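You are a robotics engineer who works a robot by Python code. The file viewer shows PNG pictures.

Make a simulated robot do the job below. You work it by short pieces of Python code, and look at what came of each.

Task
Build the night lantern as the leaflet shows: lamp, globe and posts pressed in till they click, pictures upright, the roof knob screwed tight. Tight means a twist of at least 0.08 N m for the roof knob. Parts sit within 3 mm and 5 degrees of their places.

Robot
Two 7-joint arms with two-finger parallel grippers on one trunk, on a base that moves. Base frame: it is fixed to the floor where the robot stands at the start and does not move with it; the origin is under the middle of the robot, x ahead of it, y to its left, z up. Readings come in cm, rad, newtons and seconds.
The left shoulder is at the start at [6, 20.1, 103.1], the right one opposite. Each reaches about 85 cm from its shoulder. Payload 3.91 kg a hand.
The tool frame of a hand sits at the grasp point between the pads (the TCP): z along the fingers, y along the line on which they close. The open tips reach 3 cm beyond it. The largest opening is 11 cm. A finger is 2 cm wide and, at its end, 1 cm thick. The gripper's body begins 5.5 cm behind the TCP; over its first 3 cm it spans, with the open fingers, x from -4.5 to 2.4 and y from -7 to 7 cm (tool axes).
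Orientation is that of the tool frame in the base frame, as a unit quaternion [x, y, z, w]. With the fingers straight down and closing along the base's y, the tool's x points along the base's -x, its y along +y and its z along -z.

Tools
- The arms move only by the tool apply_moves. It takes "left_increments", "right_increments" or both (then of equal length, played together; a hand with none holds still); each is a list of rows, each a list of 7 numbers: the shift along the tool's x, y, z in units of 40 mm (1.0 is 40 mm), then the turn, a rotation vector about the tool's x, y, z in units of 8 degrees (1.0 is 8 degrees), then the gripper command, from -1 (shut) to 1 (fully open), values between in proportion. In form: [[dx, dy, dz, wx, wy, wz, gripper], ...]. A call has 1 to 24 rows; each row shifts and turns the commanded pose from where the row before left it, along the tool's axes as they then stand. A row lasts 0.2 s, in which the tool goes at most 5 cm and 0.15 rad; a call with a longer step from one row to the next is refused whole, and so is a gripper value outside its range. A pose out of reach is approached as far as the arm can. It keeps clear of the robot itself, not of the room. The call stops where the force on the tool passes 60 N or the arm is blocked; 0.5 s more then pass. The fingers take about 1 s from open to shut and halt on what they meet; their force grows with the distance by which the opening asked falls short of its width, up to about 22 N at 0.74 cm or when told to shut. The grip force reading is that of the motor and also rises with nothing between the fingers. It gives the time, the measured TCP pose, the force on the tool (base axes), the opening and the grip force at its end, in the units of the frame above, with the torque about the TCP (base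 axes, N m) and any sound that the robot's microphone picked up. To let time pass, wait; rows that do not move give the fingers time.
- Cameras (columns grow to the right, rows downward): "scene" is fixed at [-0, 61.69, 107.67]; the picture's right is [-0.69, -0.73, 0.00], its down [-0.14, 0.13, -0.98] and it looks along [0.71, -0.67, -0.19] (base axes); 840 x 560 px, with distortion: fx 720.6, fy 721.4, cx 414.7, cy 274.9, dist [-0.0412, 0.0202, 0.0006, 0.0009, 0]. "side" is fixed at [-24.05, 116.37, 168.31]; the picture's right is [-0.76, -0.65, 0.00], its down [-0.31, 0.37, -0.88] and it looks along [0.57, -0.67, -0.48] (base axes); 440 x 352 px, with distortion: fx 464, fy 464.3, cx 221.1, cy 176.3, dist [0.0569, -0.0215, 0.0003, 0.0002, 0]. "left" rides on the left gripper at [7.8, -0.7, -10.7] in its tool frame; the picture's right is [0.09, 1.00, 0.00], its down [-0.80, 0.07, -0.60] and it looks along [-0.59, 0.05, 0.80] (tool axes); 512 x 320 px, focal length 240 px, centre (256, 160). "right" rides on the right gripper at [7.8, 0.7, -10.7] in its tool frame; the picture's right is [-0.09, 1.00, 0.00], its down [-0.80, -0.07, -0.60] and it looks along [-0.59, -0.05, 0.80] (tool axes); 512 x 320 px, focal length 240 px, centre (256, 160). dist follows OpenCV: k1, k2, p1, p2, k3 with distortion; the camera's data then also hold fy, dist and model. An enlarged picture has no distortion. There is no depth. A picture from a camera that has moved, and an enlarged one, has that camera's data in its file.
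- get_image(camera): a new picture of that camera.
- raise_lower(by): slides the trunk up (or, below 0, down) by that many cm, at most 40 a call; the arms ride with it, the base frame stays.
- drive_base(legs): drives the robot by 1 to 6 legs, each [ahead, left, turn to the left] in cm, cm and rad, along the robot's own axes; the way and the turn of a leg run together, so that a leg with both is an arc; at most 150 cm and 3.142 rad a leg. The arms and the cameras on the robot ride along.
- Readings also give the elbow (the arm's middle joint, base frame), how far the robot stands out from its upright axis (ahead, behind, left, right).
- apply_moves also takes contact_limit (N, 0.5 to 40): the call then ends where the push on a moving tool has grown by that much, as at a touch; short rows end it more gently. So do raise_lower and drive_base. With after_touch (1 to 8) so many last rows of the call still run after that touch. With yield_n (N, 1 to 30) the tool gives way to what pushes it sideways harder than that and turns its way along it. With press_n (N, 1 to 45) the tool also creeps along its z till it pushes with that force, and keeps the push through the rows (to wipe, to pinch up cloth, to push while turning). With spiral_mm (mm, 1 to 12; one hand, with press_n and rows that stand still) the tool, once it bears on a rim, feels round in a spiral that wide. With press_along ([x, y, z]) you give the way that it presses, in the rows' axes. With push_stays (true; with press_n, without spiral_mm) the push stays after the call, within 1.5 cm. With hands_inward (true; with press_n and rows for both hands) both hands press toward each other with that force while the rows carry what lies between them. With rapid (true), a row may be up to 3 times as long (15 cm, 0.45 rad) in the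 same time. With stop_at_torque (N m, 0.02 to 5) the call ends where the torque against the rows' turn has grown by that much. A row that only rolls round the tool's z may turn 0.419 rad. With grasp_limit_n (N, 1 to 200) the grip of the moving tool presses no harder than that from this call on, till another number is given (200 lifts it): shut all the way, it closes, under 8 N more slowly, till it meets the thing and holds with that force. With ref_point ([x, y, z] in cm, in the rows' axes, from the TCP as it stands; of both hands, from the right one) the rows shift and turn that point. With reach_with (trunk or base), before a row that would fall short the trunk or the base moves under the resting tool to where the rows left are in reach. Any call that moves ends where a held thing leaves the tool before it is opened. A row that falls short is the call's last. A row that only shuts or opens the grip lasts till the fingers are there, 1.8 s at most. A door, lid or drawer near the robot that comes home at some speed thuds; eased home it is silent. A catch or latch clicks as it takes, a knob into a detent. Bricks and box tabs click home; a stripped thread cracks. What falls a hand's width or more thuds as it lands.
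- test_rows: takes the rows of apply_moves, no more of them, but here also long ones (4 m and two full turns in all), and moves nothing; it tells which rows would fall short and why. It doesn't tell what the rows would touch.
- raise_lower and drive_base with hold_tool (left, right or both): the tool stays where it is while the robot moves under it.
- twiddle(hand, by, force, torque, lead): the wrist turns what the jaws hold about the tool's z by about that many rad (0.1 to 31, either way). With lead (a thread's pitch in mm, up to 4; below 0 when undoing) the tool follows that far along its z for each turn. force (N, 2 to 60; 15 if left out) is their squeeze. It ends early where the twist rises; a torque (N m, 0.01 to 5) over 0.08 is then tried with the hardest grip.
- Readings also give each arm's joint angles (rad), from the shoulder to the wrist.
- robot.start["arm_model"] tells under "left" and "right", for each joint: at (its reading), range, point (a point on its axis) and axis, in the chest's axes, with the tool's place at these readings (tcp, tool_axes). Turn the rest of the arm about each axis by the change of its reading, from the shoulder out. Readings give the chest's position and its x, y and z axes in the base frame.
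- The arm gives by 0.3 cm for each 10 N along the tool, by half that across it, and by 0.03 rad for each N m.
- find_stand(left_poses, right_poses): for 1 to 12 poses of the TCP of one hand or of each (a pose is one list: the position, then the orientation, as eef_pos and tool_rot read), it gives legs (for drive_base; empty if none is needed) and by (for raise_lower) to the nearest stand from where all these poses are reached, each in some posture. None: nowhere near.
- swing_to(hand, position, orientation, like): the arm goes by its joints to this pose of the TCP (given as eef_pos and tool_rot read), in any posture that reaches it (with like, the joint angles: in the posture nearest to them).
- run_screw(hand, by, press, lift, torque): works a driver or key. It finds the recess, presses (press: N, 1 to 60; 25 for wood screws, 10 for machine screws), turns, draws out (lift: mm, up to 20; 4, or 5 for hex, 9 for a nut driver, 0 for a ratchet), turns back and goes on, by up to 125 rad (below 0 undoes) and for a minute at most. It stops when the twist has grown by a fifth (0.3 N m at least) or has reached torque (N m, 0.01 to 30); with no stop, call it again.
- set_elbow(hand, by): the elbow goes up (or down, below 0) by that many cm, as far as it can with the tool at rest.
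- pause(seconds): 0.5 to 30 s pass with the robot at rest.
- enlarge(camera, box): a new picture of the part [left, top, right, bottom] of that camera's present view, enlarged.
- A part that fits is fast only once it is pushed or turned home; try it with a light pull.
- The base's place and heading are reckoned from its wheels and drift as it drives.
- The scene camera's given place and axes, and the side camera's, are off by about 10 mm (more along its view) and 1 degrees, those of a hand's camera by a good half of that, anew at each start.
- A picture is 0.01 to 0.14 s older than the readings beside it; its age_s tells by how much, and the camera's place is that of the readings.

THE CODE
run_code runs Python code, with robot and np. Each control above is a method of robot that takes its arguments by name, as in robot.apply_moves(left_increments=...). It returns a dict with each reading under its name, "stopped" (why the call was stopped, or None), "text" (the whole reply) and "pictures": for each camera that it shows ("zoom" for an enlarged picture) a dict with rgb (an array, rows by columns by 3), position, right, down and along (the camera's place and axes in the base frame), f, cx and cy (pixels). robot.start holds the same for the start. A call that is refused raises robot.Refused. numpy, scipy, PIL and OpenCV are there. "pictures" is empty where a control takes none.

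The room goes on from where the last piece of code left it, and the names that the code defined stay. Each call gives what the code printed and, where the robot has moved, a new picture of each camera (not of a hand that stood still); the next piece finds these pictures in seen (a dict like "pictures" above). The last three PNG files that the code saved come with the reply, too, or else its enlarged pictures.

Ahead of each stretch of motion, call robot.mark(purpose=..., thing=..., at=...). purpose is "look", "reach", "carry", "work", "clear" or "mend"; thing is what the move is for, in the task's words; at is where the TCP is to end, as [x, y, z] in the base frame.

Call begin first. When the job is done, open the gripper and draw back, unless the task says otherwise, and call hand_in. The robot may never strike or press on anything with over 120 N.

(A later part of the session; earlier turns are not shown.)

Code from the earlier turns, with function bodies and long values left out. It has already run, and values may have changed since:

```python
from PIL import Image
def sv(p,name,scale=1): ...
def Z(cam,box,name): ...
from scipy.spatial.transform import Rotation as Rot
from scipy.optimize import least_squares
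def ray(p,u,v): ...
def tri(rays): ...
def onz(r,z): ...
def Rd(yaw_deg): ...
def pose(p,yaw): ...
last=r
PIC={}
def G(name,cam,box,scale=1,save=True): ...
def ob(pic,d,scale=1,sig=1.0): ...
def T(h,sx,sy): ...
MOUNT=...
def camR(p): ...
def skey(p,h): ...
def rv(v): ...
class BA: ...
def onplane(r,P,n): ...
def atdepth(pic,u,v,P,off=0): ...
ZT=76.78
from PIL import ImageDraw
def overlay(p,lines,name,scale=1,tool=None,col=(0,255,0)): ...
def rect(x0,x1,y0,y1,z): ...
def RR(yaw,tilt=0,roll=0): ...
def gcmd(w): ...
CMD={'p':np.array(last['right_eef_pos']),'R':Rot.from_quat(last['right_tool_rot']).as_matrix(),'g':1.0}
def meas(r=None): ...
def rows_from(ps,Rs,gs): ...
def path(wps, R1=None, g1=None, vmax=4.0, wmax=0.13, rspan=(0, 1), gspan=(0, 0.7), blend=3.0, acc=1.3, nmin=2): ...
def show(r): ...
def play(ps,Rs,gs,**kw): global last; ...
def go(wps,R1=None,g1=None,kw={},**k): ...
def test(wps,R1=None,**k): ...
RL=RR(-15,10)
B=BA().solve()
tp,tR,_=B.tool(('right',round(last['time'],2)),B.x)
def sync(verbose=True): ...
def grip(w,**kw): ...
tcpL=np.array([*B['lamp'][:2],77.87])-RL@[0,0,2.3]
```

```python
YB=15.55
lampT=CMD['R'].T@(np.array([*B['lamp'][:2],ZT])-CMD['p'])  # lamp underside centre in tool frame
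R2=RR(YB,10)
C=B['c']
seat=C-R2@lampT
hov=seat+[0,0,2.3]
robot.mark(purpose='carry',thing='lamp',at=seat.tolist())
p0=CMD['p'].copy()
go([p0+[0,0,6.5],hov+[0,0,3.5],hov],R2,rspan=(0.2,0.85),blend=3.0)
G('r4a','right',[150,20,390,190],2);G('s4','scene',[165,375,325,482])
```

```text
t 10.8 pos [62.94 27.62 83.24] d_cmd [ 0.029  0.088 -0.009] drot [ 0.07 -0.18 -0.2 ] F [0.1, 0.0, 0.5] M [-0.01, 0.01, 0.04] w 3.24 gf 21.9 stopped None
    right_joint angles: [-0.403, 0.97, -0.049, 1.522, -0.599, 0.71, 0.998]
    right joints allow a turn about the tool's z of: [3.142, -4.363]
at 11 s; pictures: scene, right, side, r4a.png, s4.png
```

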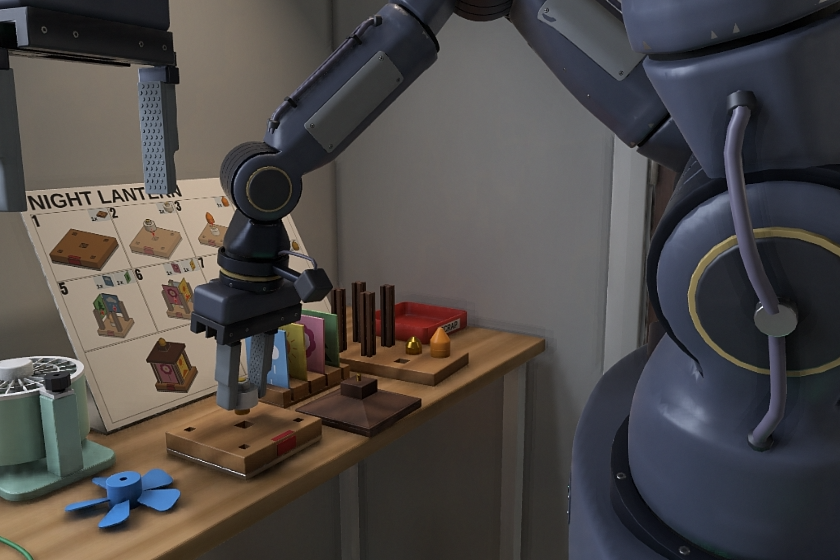

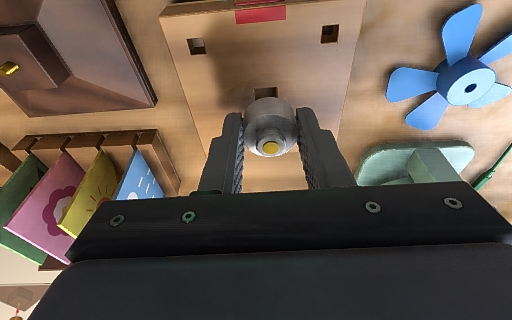

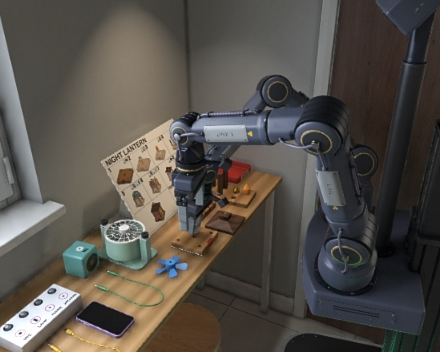

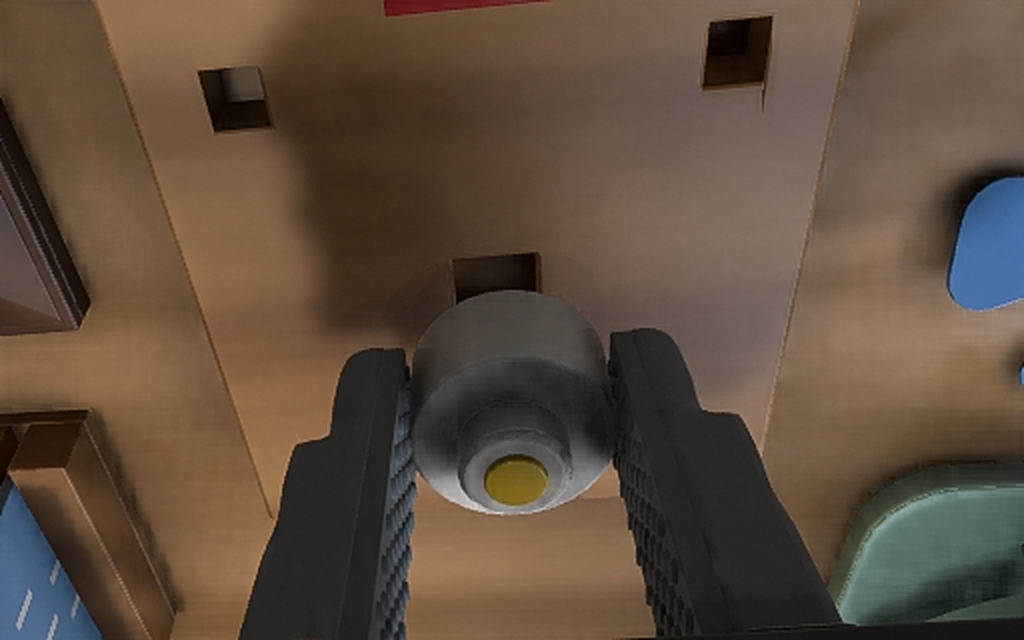

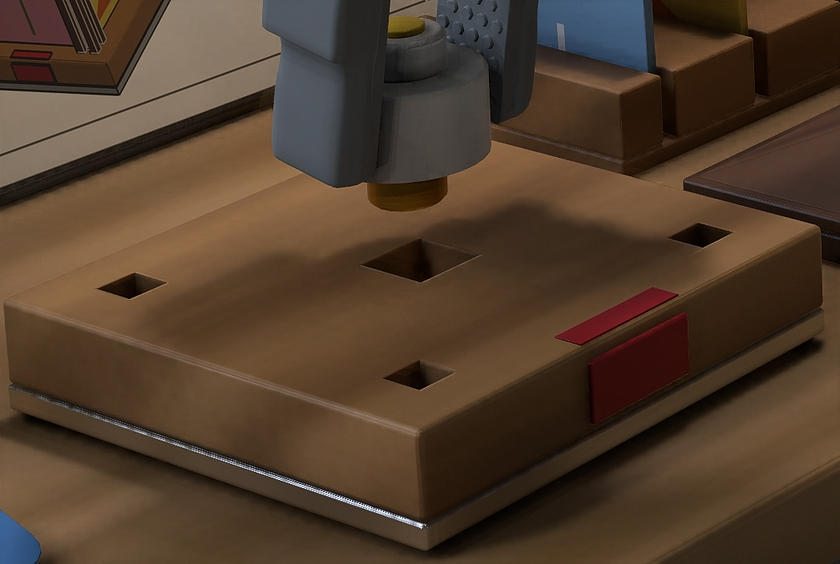

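```python
def qc(q):
    h=[np.array([*a,1.]) for a in q];x=np.cross(np.cross(h[0],h[2]),np.cross(h[1],h[3]));return tuple(x[:2]/x[2])
ob('r4a',dict(fr=qc([(198,70),(260,66),(274,127),(215,133)]),fl=qc([(708,21),(774,15),(767,85),(701,90)]),lamp4=(515.5,481)),2,0.6)
ob('s4',dict(lamp4=(402.5,23),c=qc([(360,265),(421,238),(482,255),(420,282)]),fl=qc([(383,378),(421,360),(456,371),(418,390)]),bl=qc([(97,288),(134,272),(167,282),(130,299)]),fr=qc([(668,238),(699,223),(733,233),(701,248)])),1,1.0)
ob('s4',{T('right',1,-1):(494,122)},1,2)
B=BA().solve(False);print(B['lamp4'],B['c'],B['lamp4']-B['c'])
sync()
print('peg',atdepth('s4',367,190,B['c']),atdepth('s4',448,185,B['c']),atdepth('s4',408,211,B['c'],-.8),'body R',atdepth('s4',491,140,B['c']),atdepth('s4',488,70,B['c']),'body bottom',atdepth('s4',408,183,B['c'],-1.7))
def circ(c,r,n=40,R=np.eye(3)): return [np.array(c)+R@[r*np.cos(a),r*np.sin(a),0] for a in np.linspace(0,2*np.pi,n)]
X=B['lamp4']
ls=[circ(X,.45),circ(X-[0,0,.9],1.7),circ(X-[0,0,2.7],1.7),circ(X-[0,0,3.7],.8)]
overlay(PIC['s4'],ls,'a.png');overlay(PIC['r4a'],ls,'b.png',2)
```

```text
[63.345 27.718 82.653] [63.269 27.629 77.584] [0.076 0.09  5.069]
sync [0.059 0.103 0.012]
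peg (-0.98, 79.192) (0.617, 79.138) (-0.196, 78.977) body R (1.512, 80.017) (1.518, 81.515) body bottom (-0.165, 79.917)
at 11 s; pictures: a.png, b.png
```

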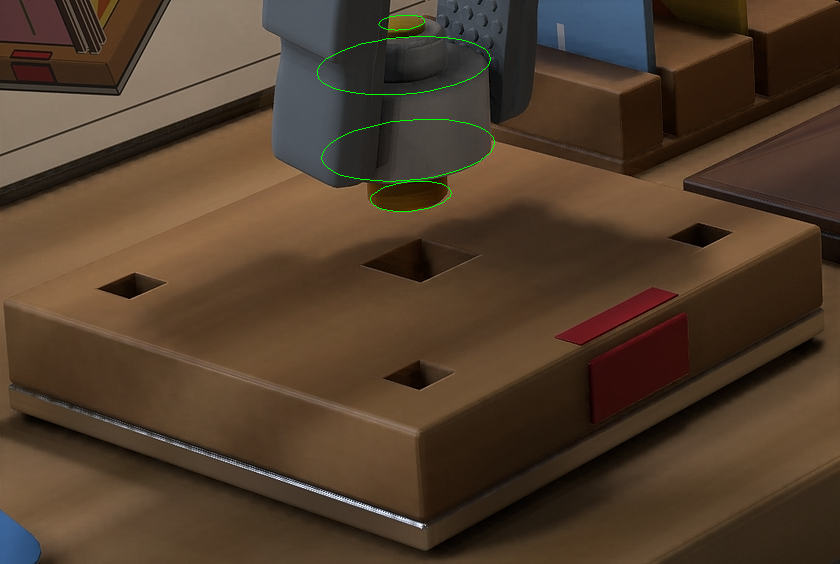

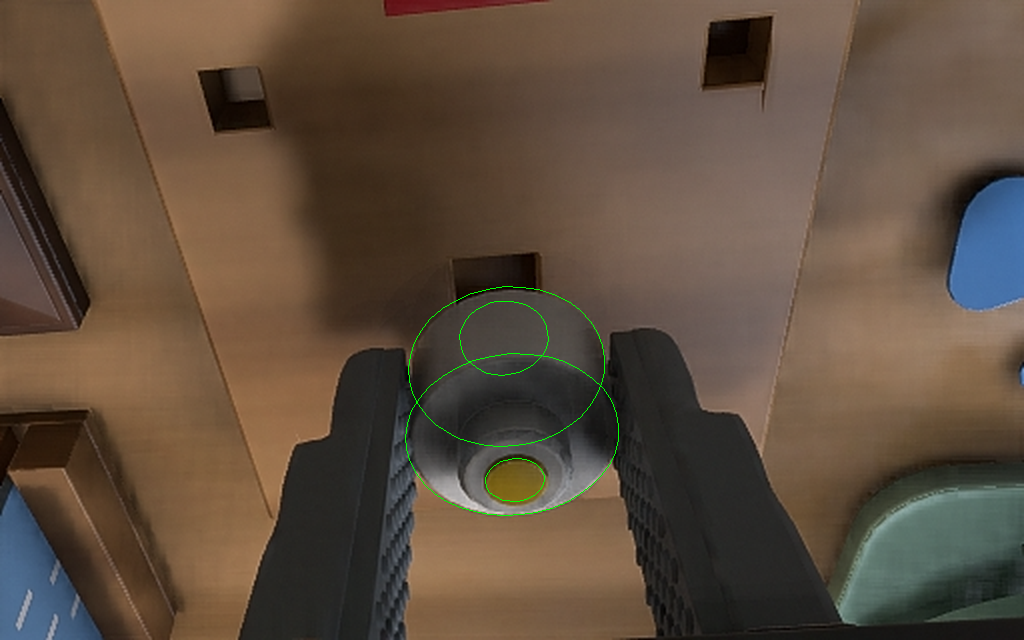

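```python
p0=CMD['p'].copy();d=np.array([-0.10,-0.15,0])
seat=p0+d-[0,0,2.35]
ps=[p0+d+[0,0,-z] for z in (0.5,1.0,1.4,1.75,2.05,2.3,2.5)]
r=play(ps,[CMD['R']]*len(ps),[-1.0]*len(ps),contact_limit=5)
print('seat',seat)
G('s5','scene',[165,375,325,482])
```

```text
t 13.2 pos [62.93 27.43 80.91] d_cmd [ 0.06  -0.054  0.149] drot [-0.31  0.12 -0.35] F [0.1, -0.3, 0.6] M [0.0, -0.08, -0.01] w 3.24 gf 22.1 stopped stopped in row 7 (right hand): the force on the tool changed by as much as was asked; the commanded pose now lies on the row's line, as far along as the tool got
    right_joint angles: [-0.398, 1.016, -0.066, 1.522, -0.607, 0.667, 1.011]
    right joints allow a turn about the tool's z of: [3.142, -4.363]
    heard: snap
    stopped in row 7 (right hand): the force on the tool changed by as much as was asked; the commanded pose now lies on the row's line, as far along as the tool got
seat [62.87  27.484 80.911]
at 13 s; pictures: scene, right, side, s5.png
```

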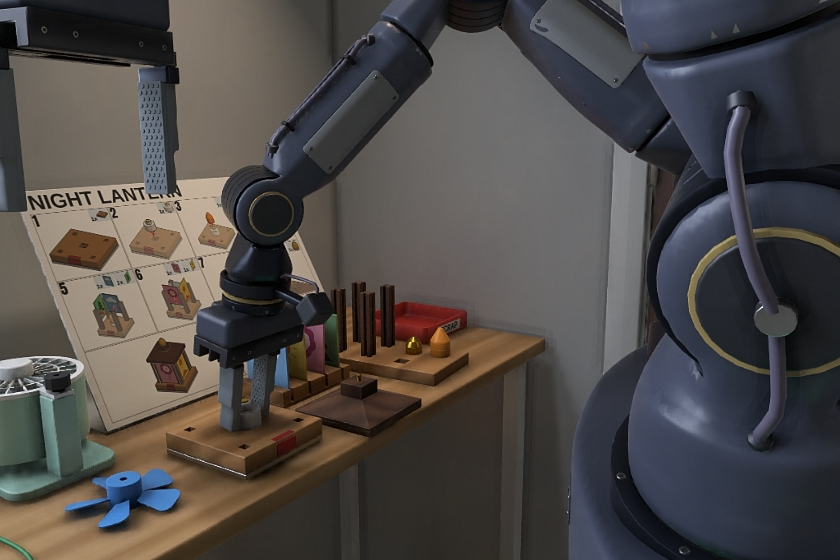

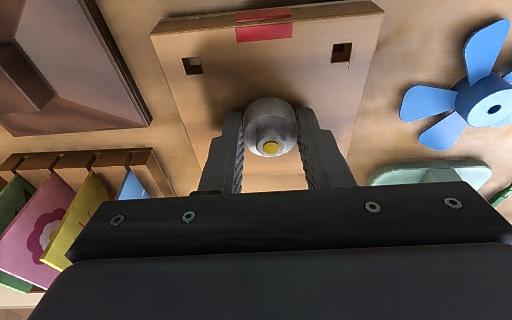

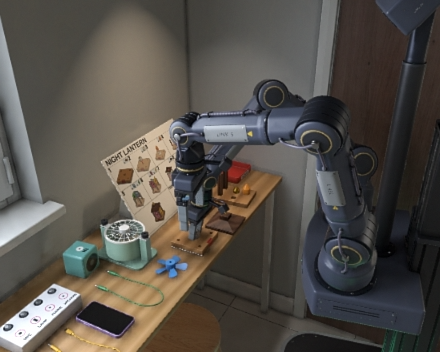

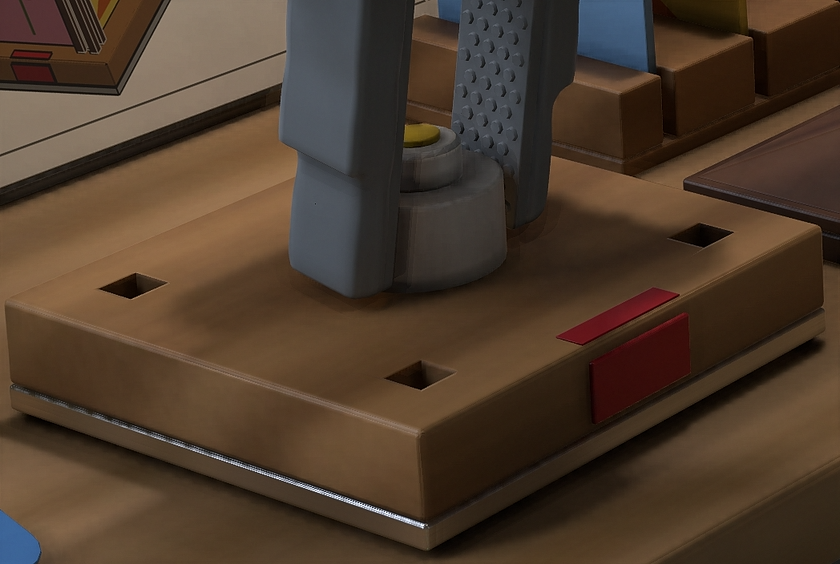

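```python
CMD['p']=seat.copy()
def pull(dz=0.1):
    p=CMD['p']+[0,0,dz]
    return play([p]*3,[CMD['R']]*3,[CMD['g']]*3)
robot.mark(purpose='work',thing='lamp',at=(seat+[0,0,0.1]).tolist())
pull(0.12);
G('s6','scene',[165,375,325,482])
```

```text
t 13.9 pos [62.91 27.41 80.91] d_cmd [ 0.04  -0.074 -0.121] drot [-0.2   0.14 -0.34] F [2.3, 1.4, -3.1] M [0.03, -0.08, 0.0] w 3.24 gf 22.3 stopped None
    right_mean force: [2.0, 1.41, -3.51]
    right_joint angles: [-0.4, 1.014, -0.066, 1.525, -0.609, 0.665, 1.012]
    right joints allow a turn about the tool's z of: [3.142, -4.363]
at 14 s; pictures: scene, side, s6.png
```

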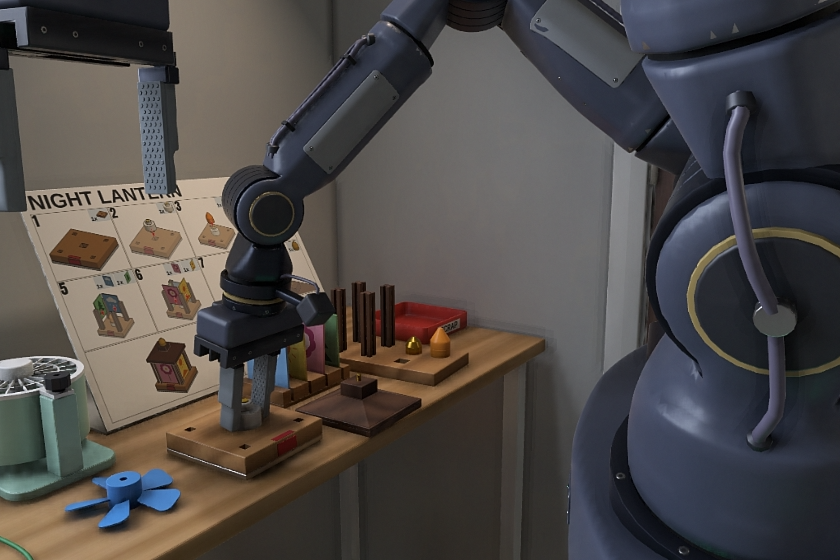

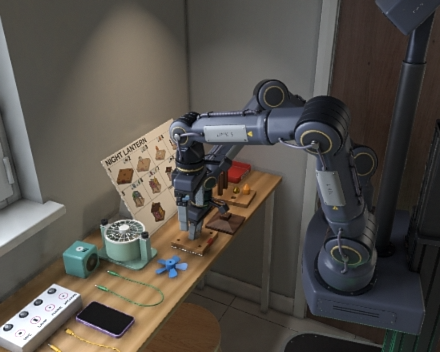

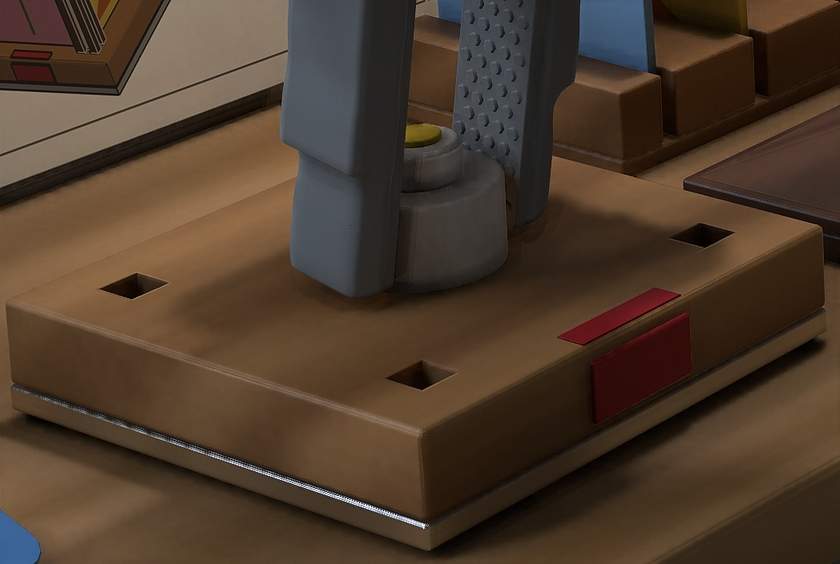

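```python
robot.mark(purpose='clear',thing='lamp',at=(CMD['p']+[0,0,4.5]).tolist())
grip(4.5)
RG=RR(19,0)
tcpG=np.array([*B['globe'][:2],80.25])
robot.mark(purpose='reach',thing='globe',at=tcpG.tolist())
p0=CMD['p'].copy()
go([p0+[0,0,5.5],tcpG+[0,0,6.5],tcpG],RG,rspan=(0.15,0.75),blend=2.5)
G('r7a','right',[170,60,370,190],2);G('s7','scene',[325,278,465,372]);G('s7b','scene',[165,375,325,482])
```

```text
t 15.3 pos [62.76 27.28 80.88] d_cmd [-0.11  -0.204 -0.151] drot [-0.2   0.14 -0.34] F [-0.7, -0.1, -0.2] M [0.02, 0.05, 0.02] w 4.55 gf 0.1 stopped None
    right_mean force: [0.64, 0.58, -1.1]
    right_joint angles: [-0.398, 1.012, -0.066, 1.529, -0.607, 0.665, 1.011]
    right joints allow a turn about the tool's z of: [3.142, -4.363]
t 19.3 pos [68.48 -6.62 80.18] d_cmd [-0.027 -0.111 -0.07 ] drot [-0.    0.   -0.11] F [-0.1, 0.3, -0.9] M [0.0, 0.0, 0.01] w 4.55 gf 0.1 stopped None
    right_joint angles: [0.372, 0.644, -0.042, 1.794, -0.518, 0.627, 0.131]
    right joints allow a turn about the tool's z of: [4.189, -3.491]
at 19 s; pictures: scene, right, side, r7a.png, s7.png, s7b.png
```

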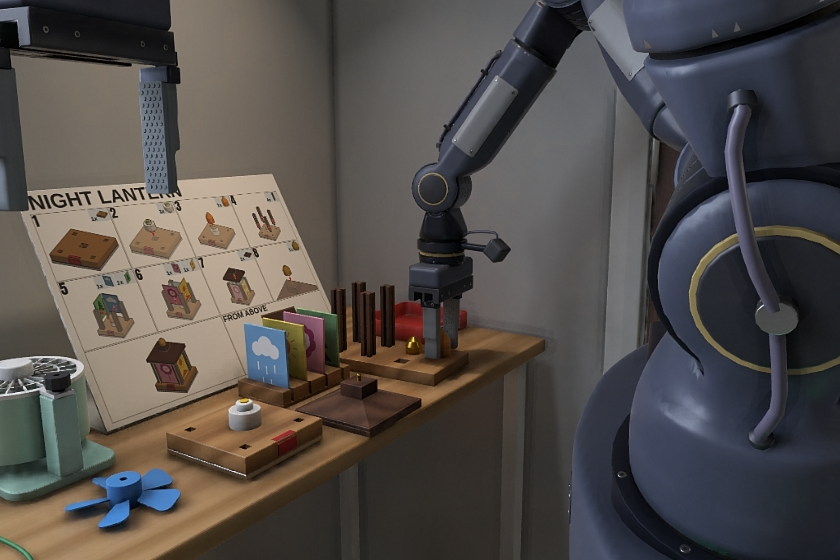

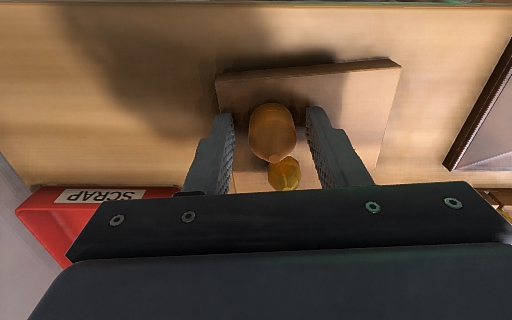

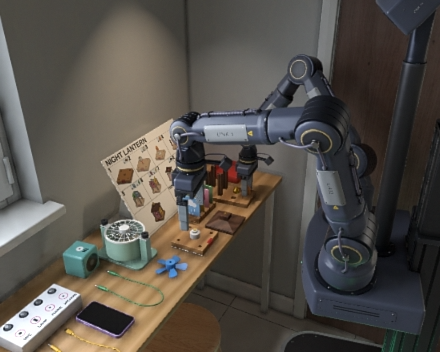

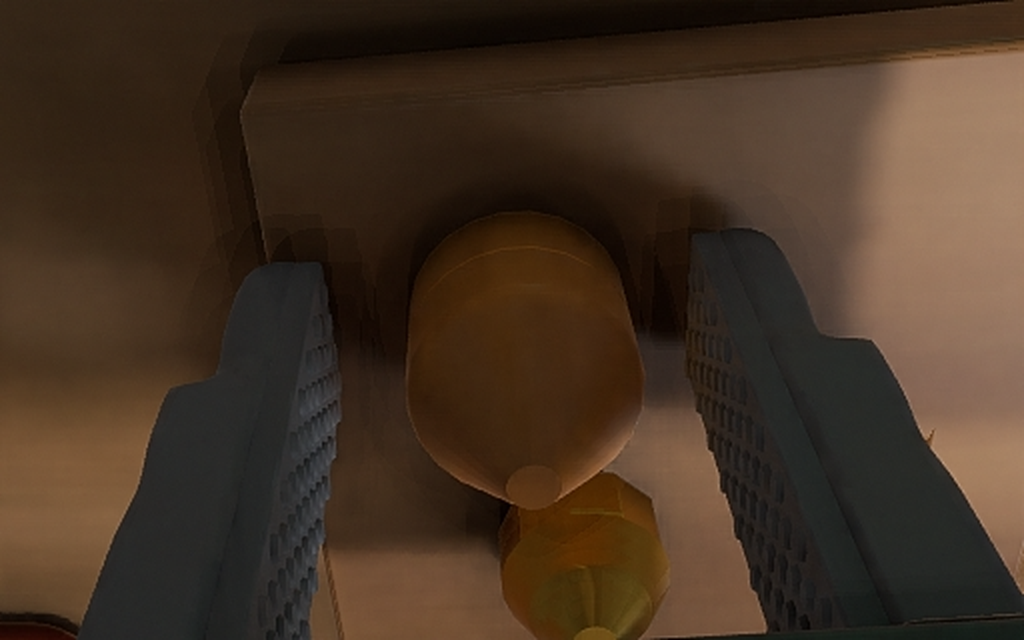

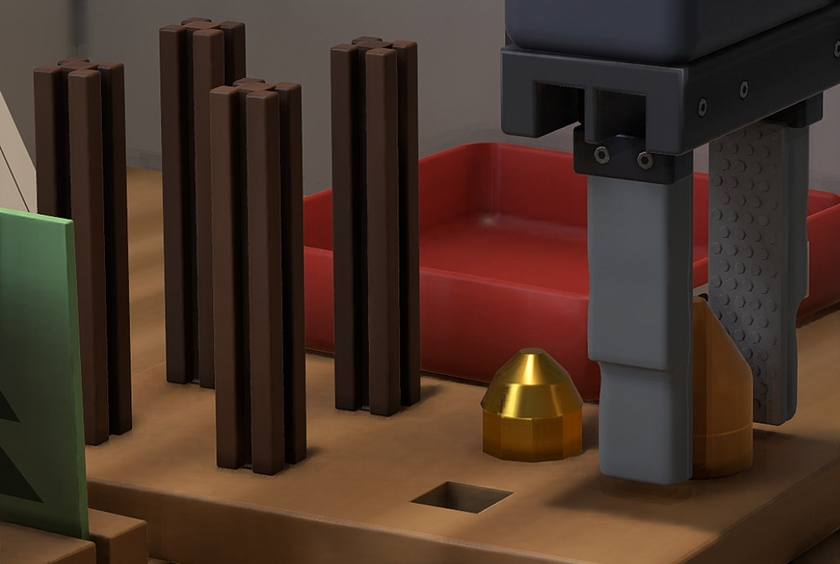

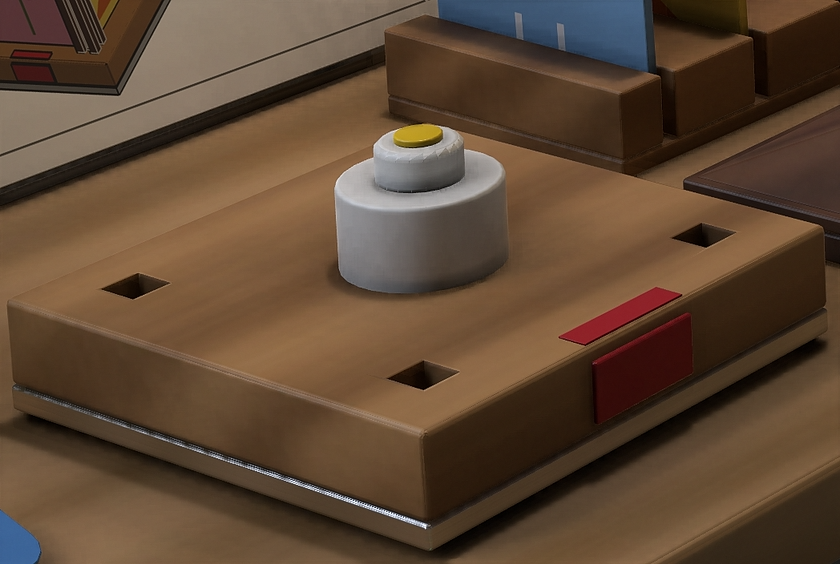

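```python
ob('r7a',dict(globe=(534,486.5)),2,0.7)
ob('r7a',{T('right',1,-1):(321,262),T('right',1,1):(692,233)},2,1.5)
ob('s7',{T('right',1,-1):(778,425),T('right',1,1):(692,479)},1,2)
B=BA().solve(False);sync();print(B['globe']-CMD['p'])
play([np.array([*B['globe'][:2],CMD['p'][2]])],[CMD['R']],[CMD['g']])
r=grip(None)
globeT=CMD['R'].T@(np.array([*B['globe'][:2],ZT])-CMD['p'])
LED=onz(B.ray(PIC['s7b'],417.5,134.5),B['c'][2]+2.71);print('LED',LED,B['c'])
if 2.5<r['right_gripper_width']<3.0:
    R2=RR(YB,0);top=np.array([*(B['c'][:2]+[-0.03,-0.06]),B['c'][2]+1.8])
    seat=top-R2@globeT;hov=seat+[0,0,2.0]
    robot.mark(purpose='carry',thing='globe',at=seat.tolist())
    p0=CMD['p'].copy()
    go([p0+[0,0,6.5],hov+[0,0,2.2],hov],R2,rspan=(0.2,0.85),blend=3.0)
    G('r8a','right',[150,20,390,190],2);G('s8','scene',[165,355,325,462])
```

```text
sync [-0.063 -0.131 -0.097]
[0.081 0.15  0.618]
t 20.0 pos [68.52 -6.62 80.15] d_cmd [-0.005 -0.13  -0.003] drot [-0.    0.   -0.11] F [-0.2, 0.2, -0.1] M [0.02, -0.03, -0.01] w 4.55 gf 0.0 stopped None
    right_joint angles: [0.367, 0.646, -0.042, 1.792, -0.518, 0.627, 0.134]
    right joints allow a turn about the tool's z of: [4.189, -3.491]
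t 21.0 pos [68.52 -6.65 80.19] d_cmd [-0.005 -0.16   0.037] drot [-0.04  0.23 -0.24] F [0.0, 0.5, 0.2] M [-0.02, 0.01, 0.02] w 2.75 gf 21.9 stopped None
    right_mean force: [-0.16, -0.17, -0.03]
    right_joint angles: [0.368, 0.646, -0.042, 1.791, -0.517, 0.632, 0.133]
    right joints allow a turn about the tool's z of: [4.189, -3.491]
LED [63.207 27.597 80.304] [63.284 27.631 77.594]
t 24.8 pos [63.26 27.46 84.88] d_cmd [ 0.006 -0.111  0.114] drot [0.11 0.02 0.08] F [-1.0, -0.6, 0.0] M [0.0, 0.02, -0.02] w 2.75 gf 21.9 stopped None
    right_joint angles: [-0.316, 0.99, 0.038, 1.37, -0.449, 0.951, 0.812]
    right joints allow a turn about the tool's z of: [2.967, -4.189]
at 25 s; pictures: scene, right, side, r8a.png, s8.png
```

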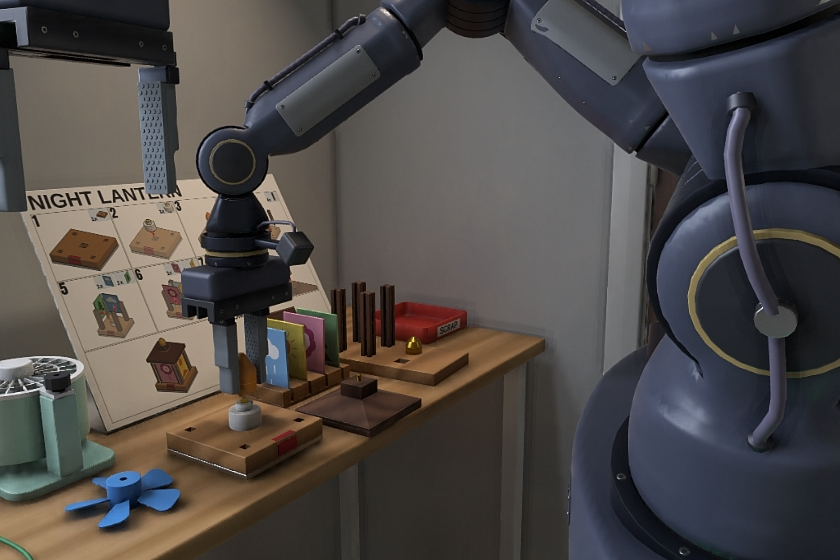

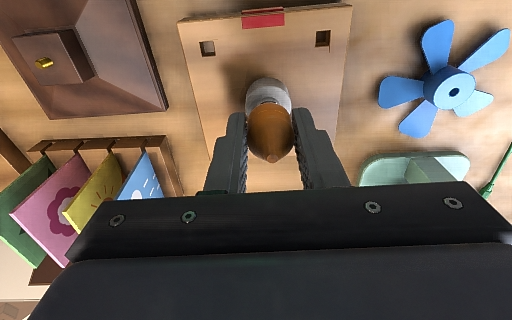

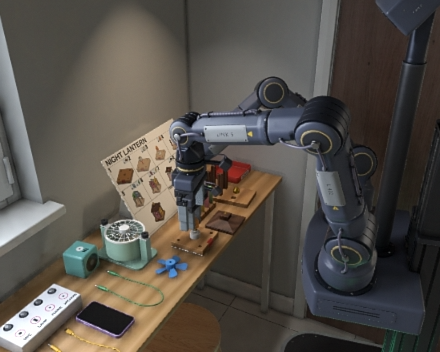

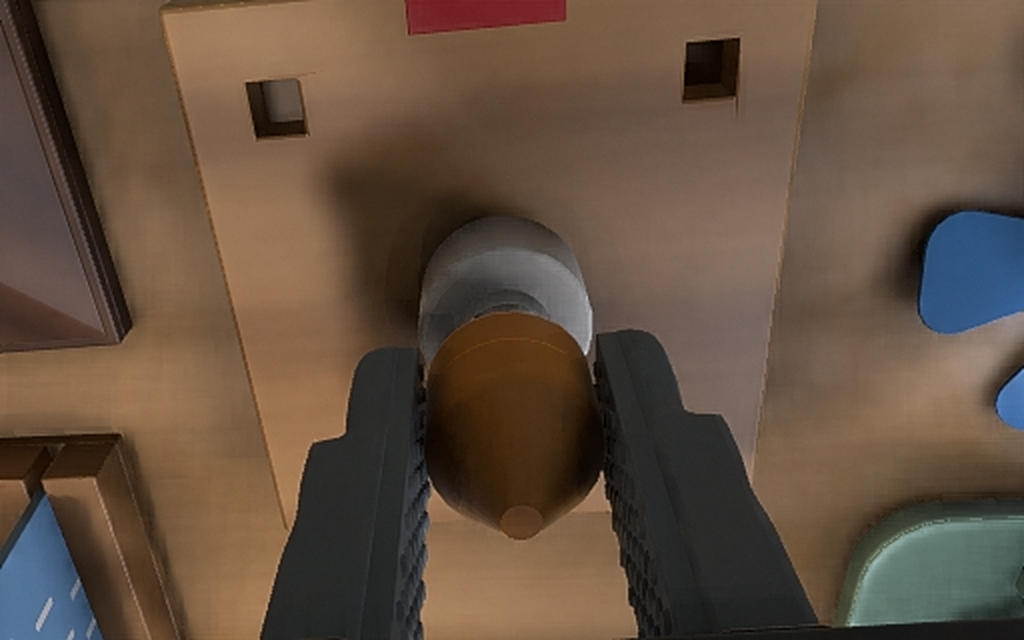

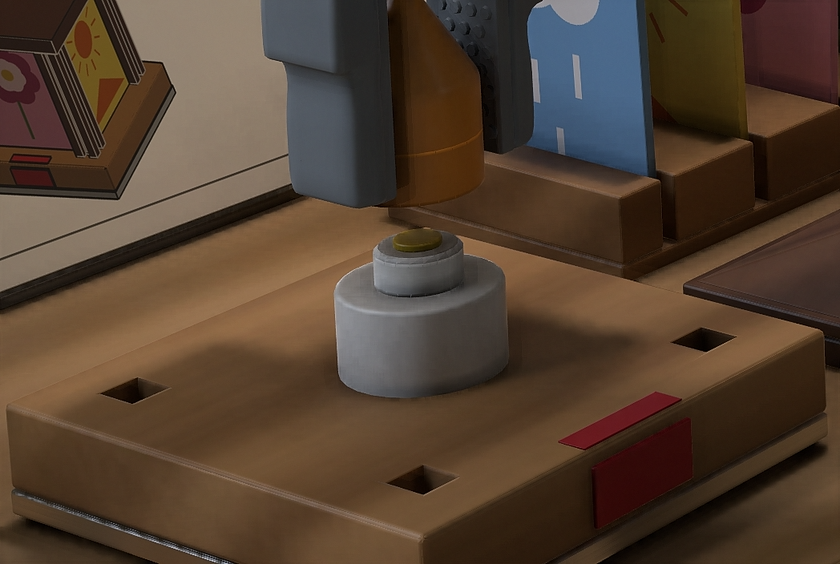

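```python
from scipy.ndimage import map_coordinates, gaussian_filter
def seg(a,b,n=8,m=0.15):
    a=np.array(a,float);b=np.array(b,float);t=np.linspace(m,1-m,n)[:,None];d=(b-a)/np.linalg.norm(b-a)
    return a+(b-a)*t,np.tile(d,(n,1))
def arc(c,r,a0,a1,n=14,R=np.eye(3)):
    a=np.radians(np.linspace(a0,a1,n));return np.array(c)+(r*np.c_[np.cos(a),np.sin(a),0*a])@R.T,np.c_[-np.sin(a),np.cos(a),0*a]@R.T
def Rz(deg): return Rot.from_euler('z',deg,degrees=True).as_matrix()
def sq(c,h,R,n=6):
    q=[np.array(c)+R@[sx*h,sy*h,0] for sx,sy in [(-1,-1),(1,-1),(1,1),(-1,1)]]
    return [seg(q[i],q[(i+1)%4],n) for i in range(4)]
def efit(model,x0,sig,Ws=(10,6,3,2),draw=True,spx=1.0,scale=None):
    x0=np.array(x0,float);sig=np.array(sig,float);x=x0.copy();cache={}
    def pr(x):
        out=[]
        for pic,tool,(P,Tn) in model(x):
            p=PIC[pic];q=B.proj(p,P,tool=tool);q2=B.proj(p,P+0.01*Tn,tool=tool);out.append((pic,q,q2-q))
        return out
    for W in Ws:
        tg=[]
        for pic,q,t in pr(x):
            if pic not in cache: cache[pic]=gaussian_filter(np.log(PIC[pic]['rgb'].astype(float)+12),(0.8,0.8,0))
            im=cache[pic];t=t/np.linalg.norm(t,axis=1,keepdims=True);n=np.c_[-t[:,1],t[:,0]]
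            s=np.arange(-W-1,W+1.01,0.25);prof=0
            for o in (-1.5,0,1.5):
                Q=q[:,None,:]+s[None,:,None]*n[:,None,:]+o*t[:,None,:]-0.5
                prof=prof+np.stack([map_coordinates(im[...,c],[Q[...,1],Q[...,0]],order=1,mode='nearest') for c in range(3)],-1)/3
            g=np.linalg.norm(prof[:,4:]-prof[:,:-4],axis=-1);ss=s[2:-2]
            k=np.argmax(g*np.exp(-0.5*(ss/(W*0.9))**2),1);gm=g[np.arange(len(k)),k]
            ok=(gm>0.03)&(q[:,0]>2)&(q[:,1]>2)&(q[:,0]<im.shape[1]-2)&(q[:,1]<im.shape[0]-2)
            tg.append((q+ss[k][:,None]*n,n,ok))
        def res(x):
            e=np.concatenate([((q-a)*n).sum(1)*ok for (_,q,_),(a,n,ok) in zip(pr(x),tg)])/spx
            return np.r_[np.sign(e)*np.sqrt(np.log1p(e*e/max(1,W/3)**2))*max(1,W/3)*0.6,(x-x0)/sig]
        r=least_squares(res,x,x_scale=sig);x=r.x
    sd=np.sqrt(np.diag(np.linalg.inv(r.jac.T@r.jac)))
    e=np.concatenate([((q-a)*n).sum(1)[ok] for (_,q,_),(a,n,ok) in zip(pr(x),tg)])
    print('fit: n',len(e),'med|e|',np.median(np.abs(e)).round(2),'frac<1',(np.abs(e)<1).mean().round(2))
    if draw:
        ims={}
        for pic,q,t in pr(x):
            if pic not in ims:
                a=PIC[pic]['rgb'];sc=2 if a.shape[1]<600 else 1
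                a=(255*(a/255.)**0.7).astype(np.uint8)
                ims[pic]=(Image.fromarray(a).resize((a.shape[1]*sc,a.shape[0]*sc),Image.LANCZOS),sc)
            im,sc=ims[pic];d=ImageDraw.Draw(im)
            for u,v in q*sc-0.5: d.ellipse([u-1,v-1,u+1,v+1],fill=(0,255,0))
        for pic in ims: ims[pic][0].save('fit_'+pic+'.png')
    return x,sd
HO={'fr':(-1,-1),'fl':(-1,1),'br':(1,-1),'bl':(1,1)}
hp=np.array([B[k] for k in HO]);PITCH=(np.linalg.norm(B['fr']-B['fl'])+np.linalg.norm(B['fr']-B['br'])+np.linalg.norm(B['bl']-B['br'])+np.linalg.norm(B['bl']-B['fl']))/4
ZB=B['c'][2];BASE=np.array([*hp.mean(0)[:2],YB]);print(PITCH,BASE)
def hole(b,k): return np.array([b[0],b[1],ZB])+Rz(b[2])@[HO[k][0]*PITCH/2,HO[k][1]*PITCH/2,0]
def holes(b,pic,tool,ks): return [(pic,tool,e) for k in ks for e in sq(hole(b,k),0.51,Rz(b[2]))]
def toolx(x):
    p,R=TP;return p+x[:3],rv(x[3:6])@R
def prior_tool():
    p,R=meas();return (p+CMD['p'])/2,R
TP=prior_tool()
def model(x):
    tl=toolx(x);b=x[6:9];g=x[9:12];c=np.array([b[0],b[1],ZB])
    m=holes(b,'r8a',tl,['fr','fl'])+holes(b,'s8',None,['fr','fl','bl'])
    m+=[('s8',None,arc(g,1.45,135,235)),('s8',None,arc(g+[0,0,1.0],1.45,135,235)),('r8a',tl,arc(g,1.45,150,240)),('r8a',tl,arc(g+[0,0,1.0],1.45,150,240)),('r8a',tl,arc(g+[0,0,3.98],0.25,0,340))]
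    lat=np.array([-0.475,-0.88,0]);m+=[('s8',None,seg(g+1.45*lat,g+1.45*lat+[0,0,1.6]))]
    l=np.array([*x[12:14],ZB])
    m+=[('r8a',tl,arc(l,1.7,140,250)),('s8',None,arc(l,1.7,80,220)),('s8',None,seg(l+1.7*lat,l+1.7*lat+[0,0,1.7])),('s8',None,seg(l-1.7*lat,l-1.7*lat+[0,0,1.7]))]
    return m
g0=CMD['p']+CMD['R']@globeT
x,sd=efit(model,[0]*6+list(BASE)+list(g0)+list(BASE[:2]),[.12]*3+[.003]*3+[.15,.15,.4]+[.3]*3+[.15]*2)
print(x,sd,'tool',toolx(x)[0],'globe-lamp',x[9:11]-x[12:14],x[11]-ZB-1.8)
```

```text
7.966428979594621 [63.295 27.623 15.55 ]
fit: n 241 med|e| 0.48 frac<1 0.86
[-0.008 -0.007  0.008  0.    -0.     0.    63.232 27.564 15.578 63.385 27.559 81.488 63.253 27.559] [0.029 0.023 0.048 0.003 0.003 0.002 0.013 0.013 0.122 0.029 0.018 0.016 0.018 0.012] tool [63.249 27.509 84.831] globe-lamp [0.133 0.   ] 2.094836175816835
at 25 s; pictures: fit_r8a.png, fit_s8.png
```

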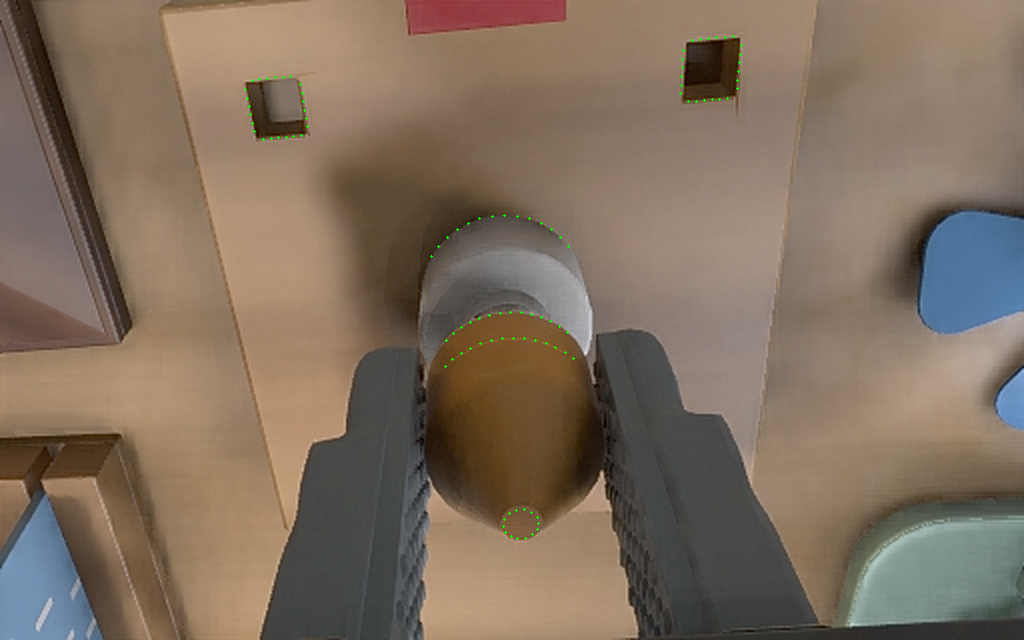

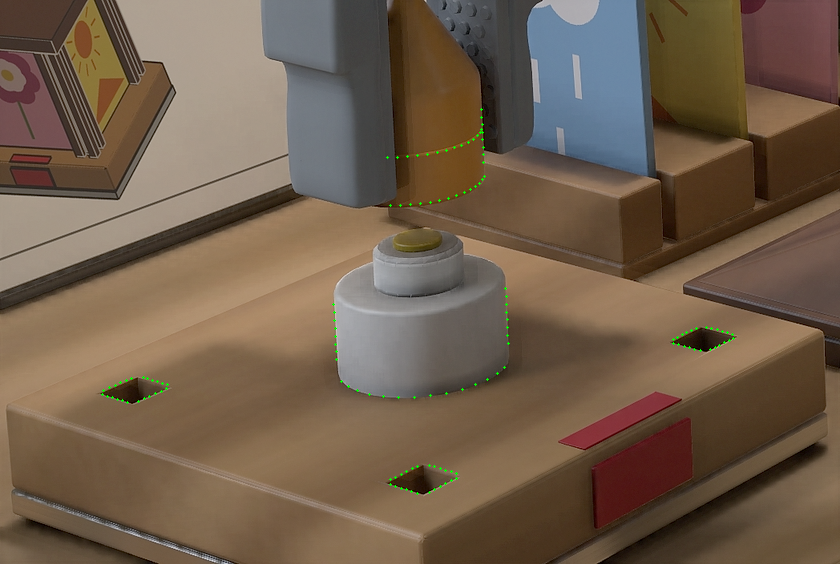

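```python
BASE=x[6:9].copy()
CMD['p']=toolx(x)[0].copy()
def insert(d,depth,limit=8,over=0.3,step=0.5,first=0.5):
    p0=CMD['p'].copy();d=np.array([d[0],d[1],0.]);seat=p0+d-[0,0,depth]
    n=max(2,int(np.ceil((depth-0.5-first)/step))+1)
    zs=list(np.linspace(first,depth-0.5,n))+[depth-0.22,depth,depth+over/2,depth+over]
    ps=[p0+d-[0,0,z] for z in zs]
    r=play(ps,[CMD['R']]*len(ps),[CMD['g']]*len(ps),contact_limit=limit)
    if r['stopped']:
        fz=r['right_force'][2];CMD['p']=np.array([*seat[:2],meas()[0][2]-0.03*fz])
    print('seat',seat,'cmd now',CMD['p']);return r,seat
robot.mark(purpose='work',thing='globe',at=(CMD['p']+[-0.13,0,-2.095]).tolist())
r,seat=insert([-0.13,0],2.095)
G('s9','scene',[165,355,325,462])
```

```text
t 26.6 pos [63.22 27.48 82.72] d_cmd [ 0.101 -0.029  0.284] drot [0.11 0.02 0.08] F [-0.5, -0.6, 7.3] M [-0.03, 0.01, -0.01] w 2.75 gf 22.4 stopped None
    right_joint angles: [-0.309, 1.028, 0.028, 1.375, -0.456, 0.906, 0.817]
    right joints allow a turn about the tool's z of: [2.967, -4.189]
    heard: snap
seat [63.119 27.509 82.736] cmd now [63.119 27.509 82.436]
at 27 s; pictures: scene, right, side, s9.png
```

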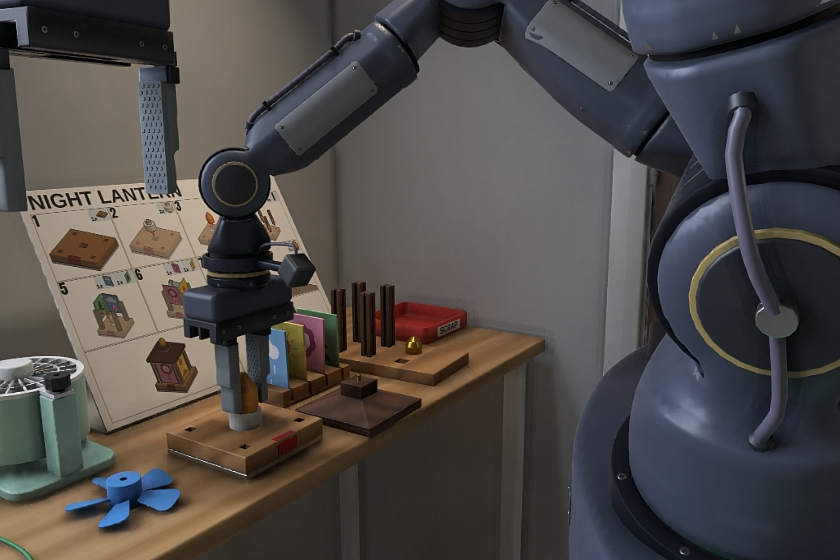

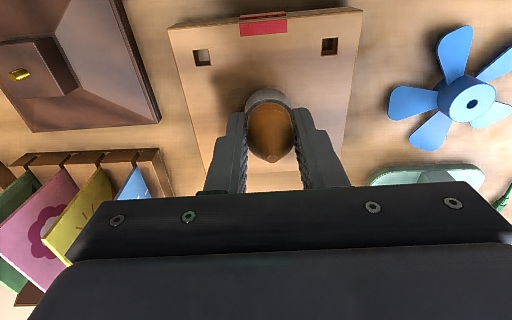

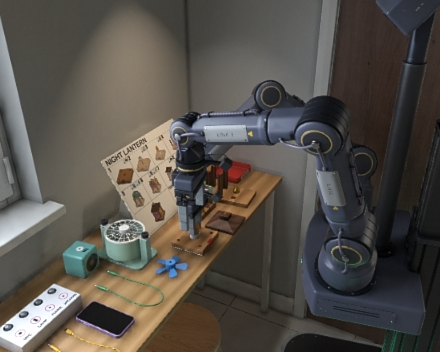

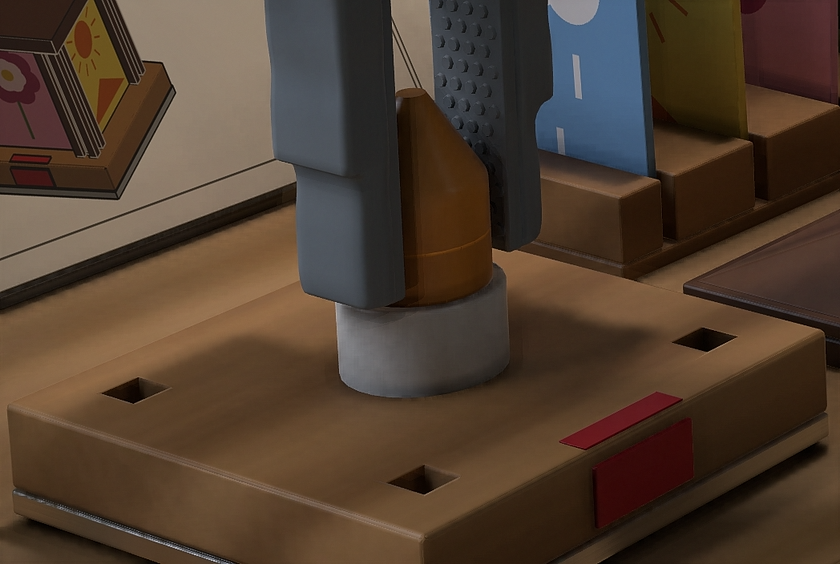

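```python
pull(0.32)
HP=9.2
def postR(yaw,tx=0,ty=0): return rv([tx,ty,0])@Rz(yaw)
def post_edges(pic,tool,c,R,h=0.8,z0=0.3,z1=8.9,top=True,bottom=True,sil=(1,1),gw=0.25,rr=0.07):
    cam,_=B.cam(PIC[pic],tool=tool);c=np.array(c,float);v=R.T@(cam-c);out=[]
    sx,sy=np.sign(v[0]),np.sign(v[1])
    P=lambda x,y,z:c+R@[x,y,z]
    k=h-rr*0.3
    cs=[]
    if abs(v[0])>h and abs(v[1])>h: cs=[(-sx*k,sy*k),(sx*k,-sy*k)]
    elif abs(v[0])>h: cs=[(sx*k,k),(sx*k,-k)]
    else: cs=[(k,sy*k),(-k,sy*k)]
    for (x,y),s in zip(cs,sil):
        if s: out.append(seg(P(x,y,z0),P(x,y,z1),14,0))
    for z,on,sg in((0,bottom,1),(HP,top,-1)):
        if not on: continue
        for a,b in((-h,-gw),(gw,h)):
            if abs(v[0])>h or sg<0: out.append(seg(P(sg*sx*h,a,z),P(sg*sx*h,b,z),3,0.25))
            if abs(v[1])>h or sg<0: out.append(seg(P(a,sg*sy*h,z),P(b,sg*sy*h,z),3,0.25))
    return [(pic,tool,e) for e in out]
POST={}
for n,c in dict(A=(75.4,1.05),B=(77.1,-3.95),C=(80.1,2.65),D=(81.85,-2.35)).items():
    def model(x):
        c=[x[0],x[1],ZT];R=postR(x[2],x[4],x[5])
        m=post_edges('sTray',None,c,R,x[3],z0=dict(A=.3,B=.3,C=5.8,D=.3)[n],sil=(1,0) if n=='D' else (1,1))
        if n=='B': m+=post_edges('r2a',None,c,R,x[3],z1=2.8,top=False)
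        if n=='A': m+=post_edges('r2a',None,c,R,x[3],z1=4,top=False,sil=(0,1),bottom=False)
        if n=='D': m+=post_edges('r2b',None,c,R,x[3],z1=1.5,top=False)
        return m
    x,sd=efit(model,[*c,19,0.8,0,0],[.3,.3,3,.05,.01,.01],draw=(n in'BD'));POST[n]=x;print(n,x,sd)
```

```text
t 27.3 pos [63.22 27.48 82.72] d_cmd [ 0.101 -0.029 -0.036] drot [0.11 0.02 0.08] F [0.2, -0.8, 2.1] M [0.0, 0.03, 0.04] w 2.75 gf 21.9 stopped None
    right_mean force: [-0.28, -0.57, 2.68]
    right_joint angles: [-0.311, 1.026, 0.028, 1.375, -0.456, 0.906, 0.817]
    right joints allow a turn about the tool's z of: [2.967, -4.189]
fit: n 66 med|e| 0.28 frac<1 0.82
A [75.414  1.066 18.434  0.791 -0.004 -0.004] [0.029 0.023 1.577 0.006 0.006 0.007]
fit: n 85 med|e| 0.26 frac<1 0.85
B [77.151 -4.017 18.838  0.788 -0.005 -0.007] [0.023 0.016 1.33  0.006 0.006 0.007]
fit: n 48 med|e| 0.33 frac<1 0.77
C [80.024  2.792 18.506  0.787 -0.003 -0.009] [0.067 0.064 2.491 0.008 0.007 0.008]
fit: n 72 med|e| 0.22 frac<1 0.82
D [81.855 -2.383 19.281  0.785 -0.004 -0.005] [0.033 0.019 1.753 0.01  0.006 0.008]
at 27 s; pictures: scene, side, fit_r2a.png, fit_sTray.png, fit_r2b.png
```

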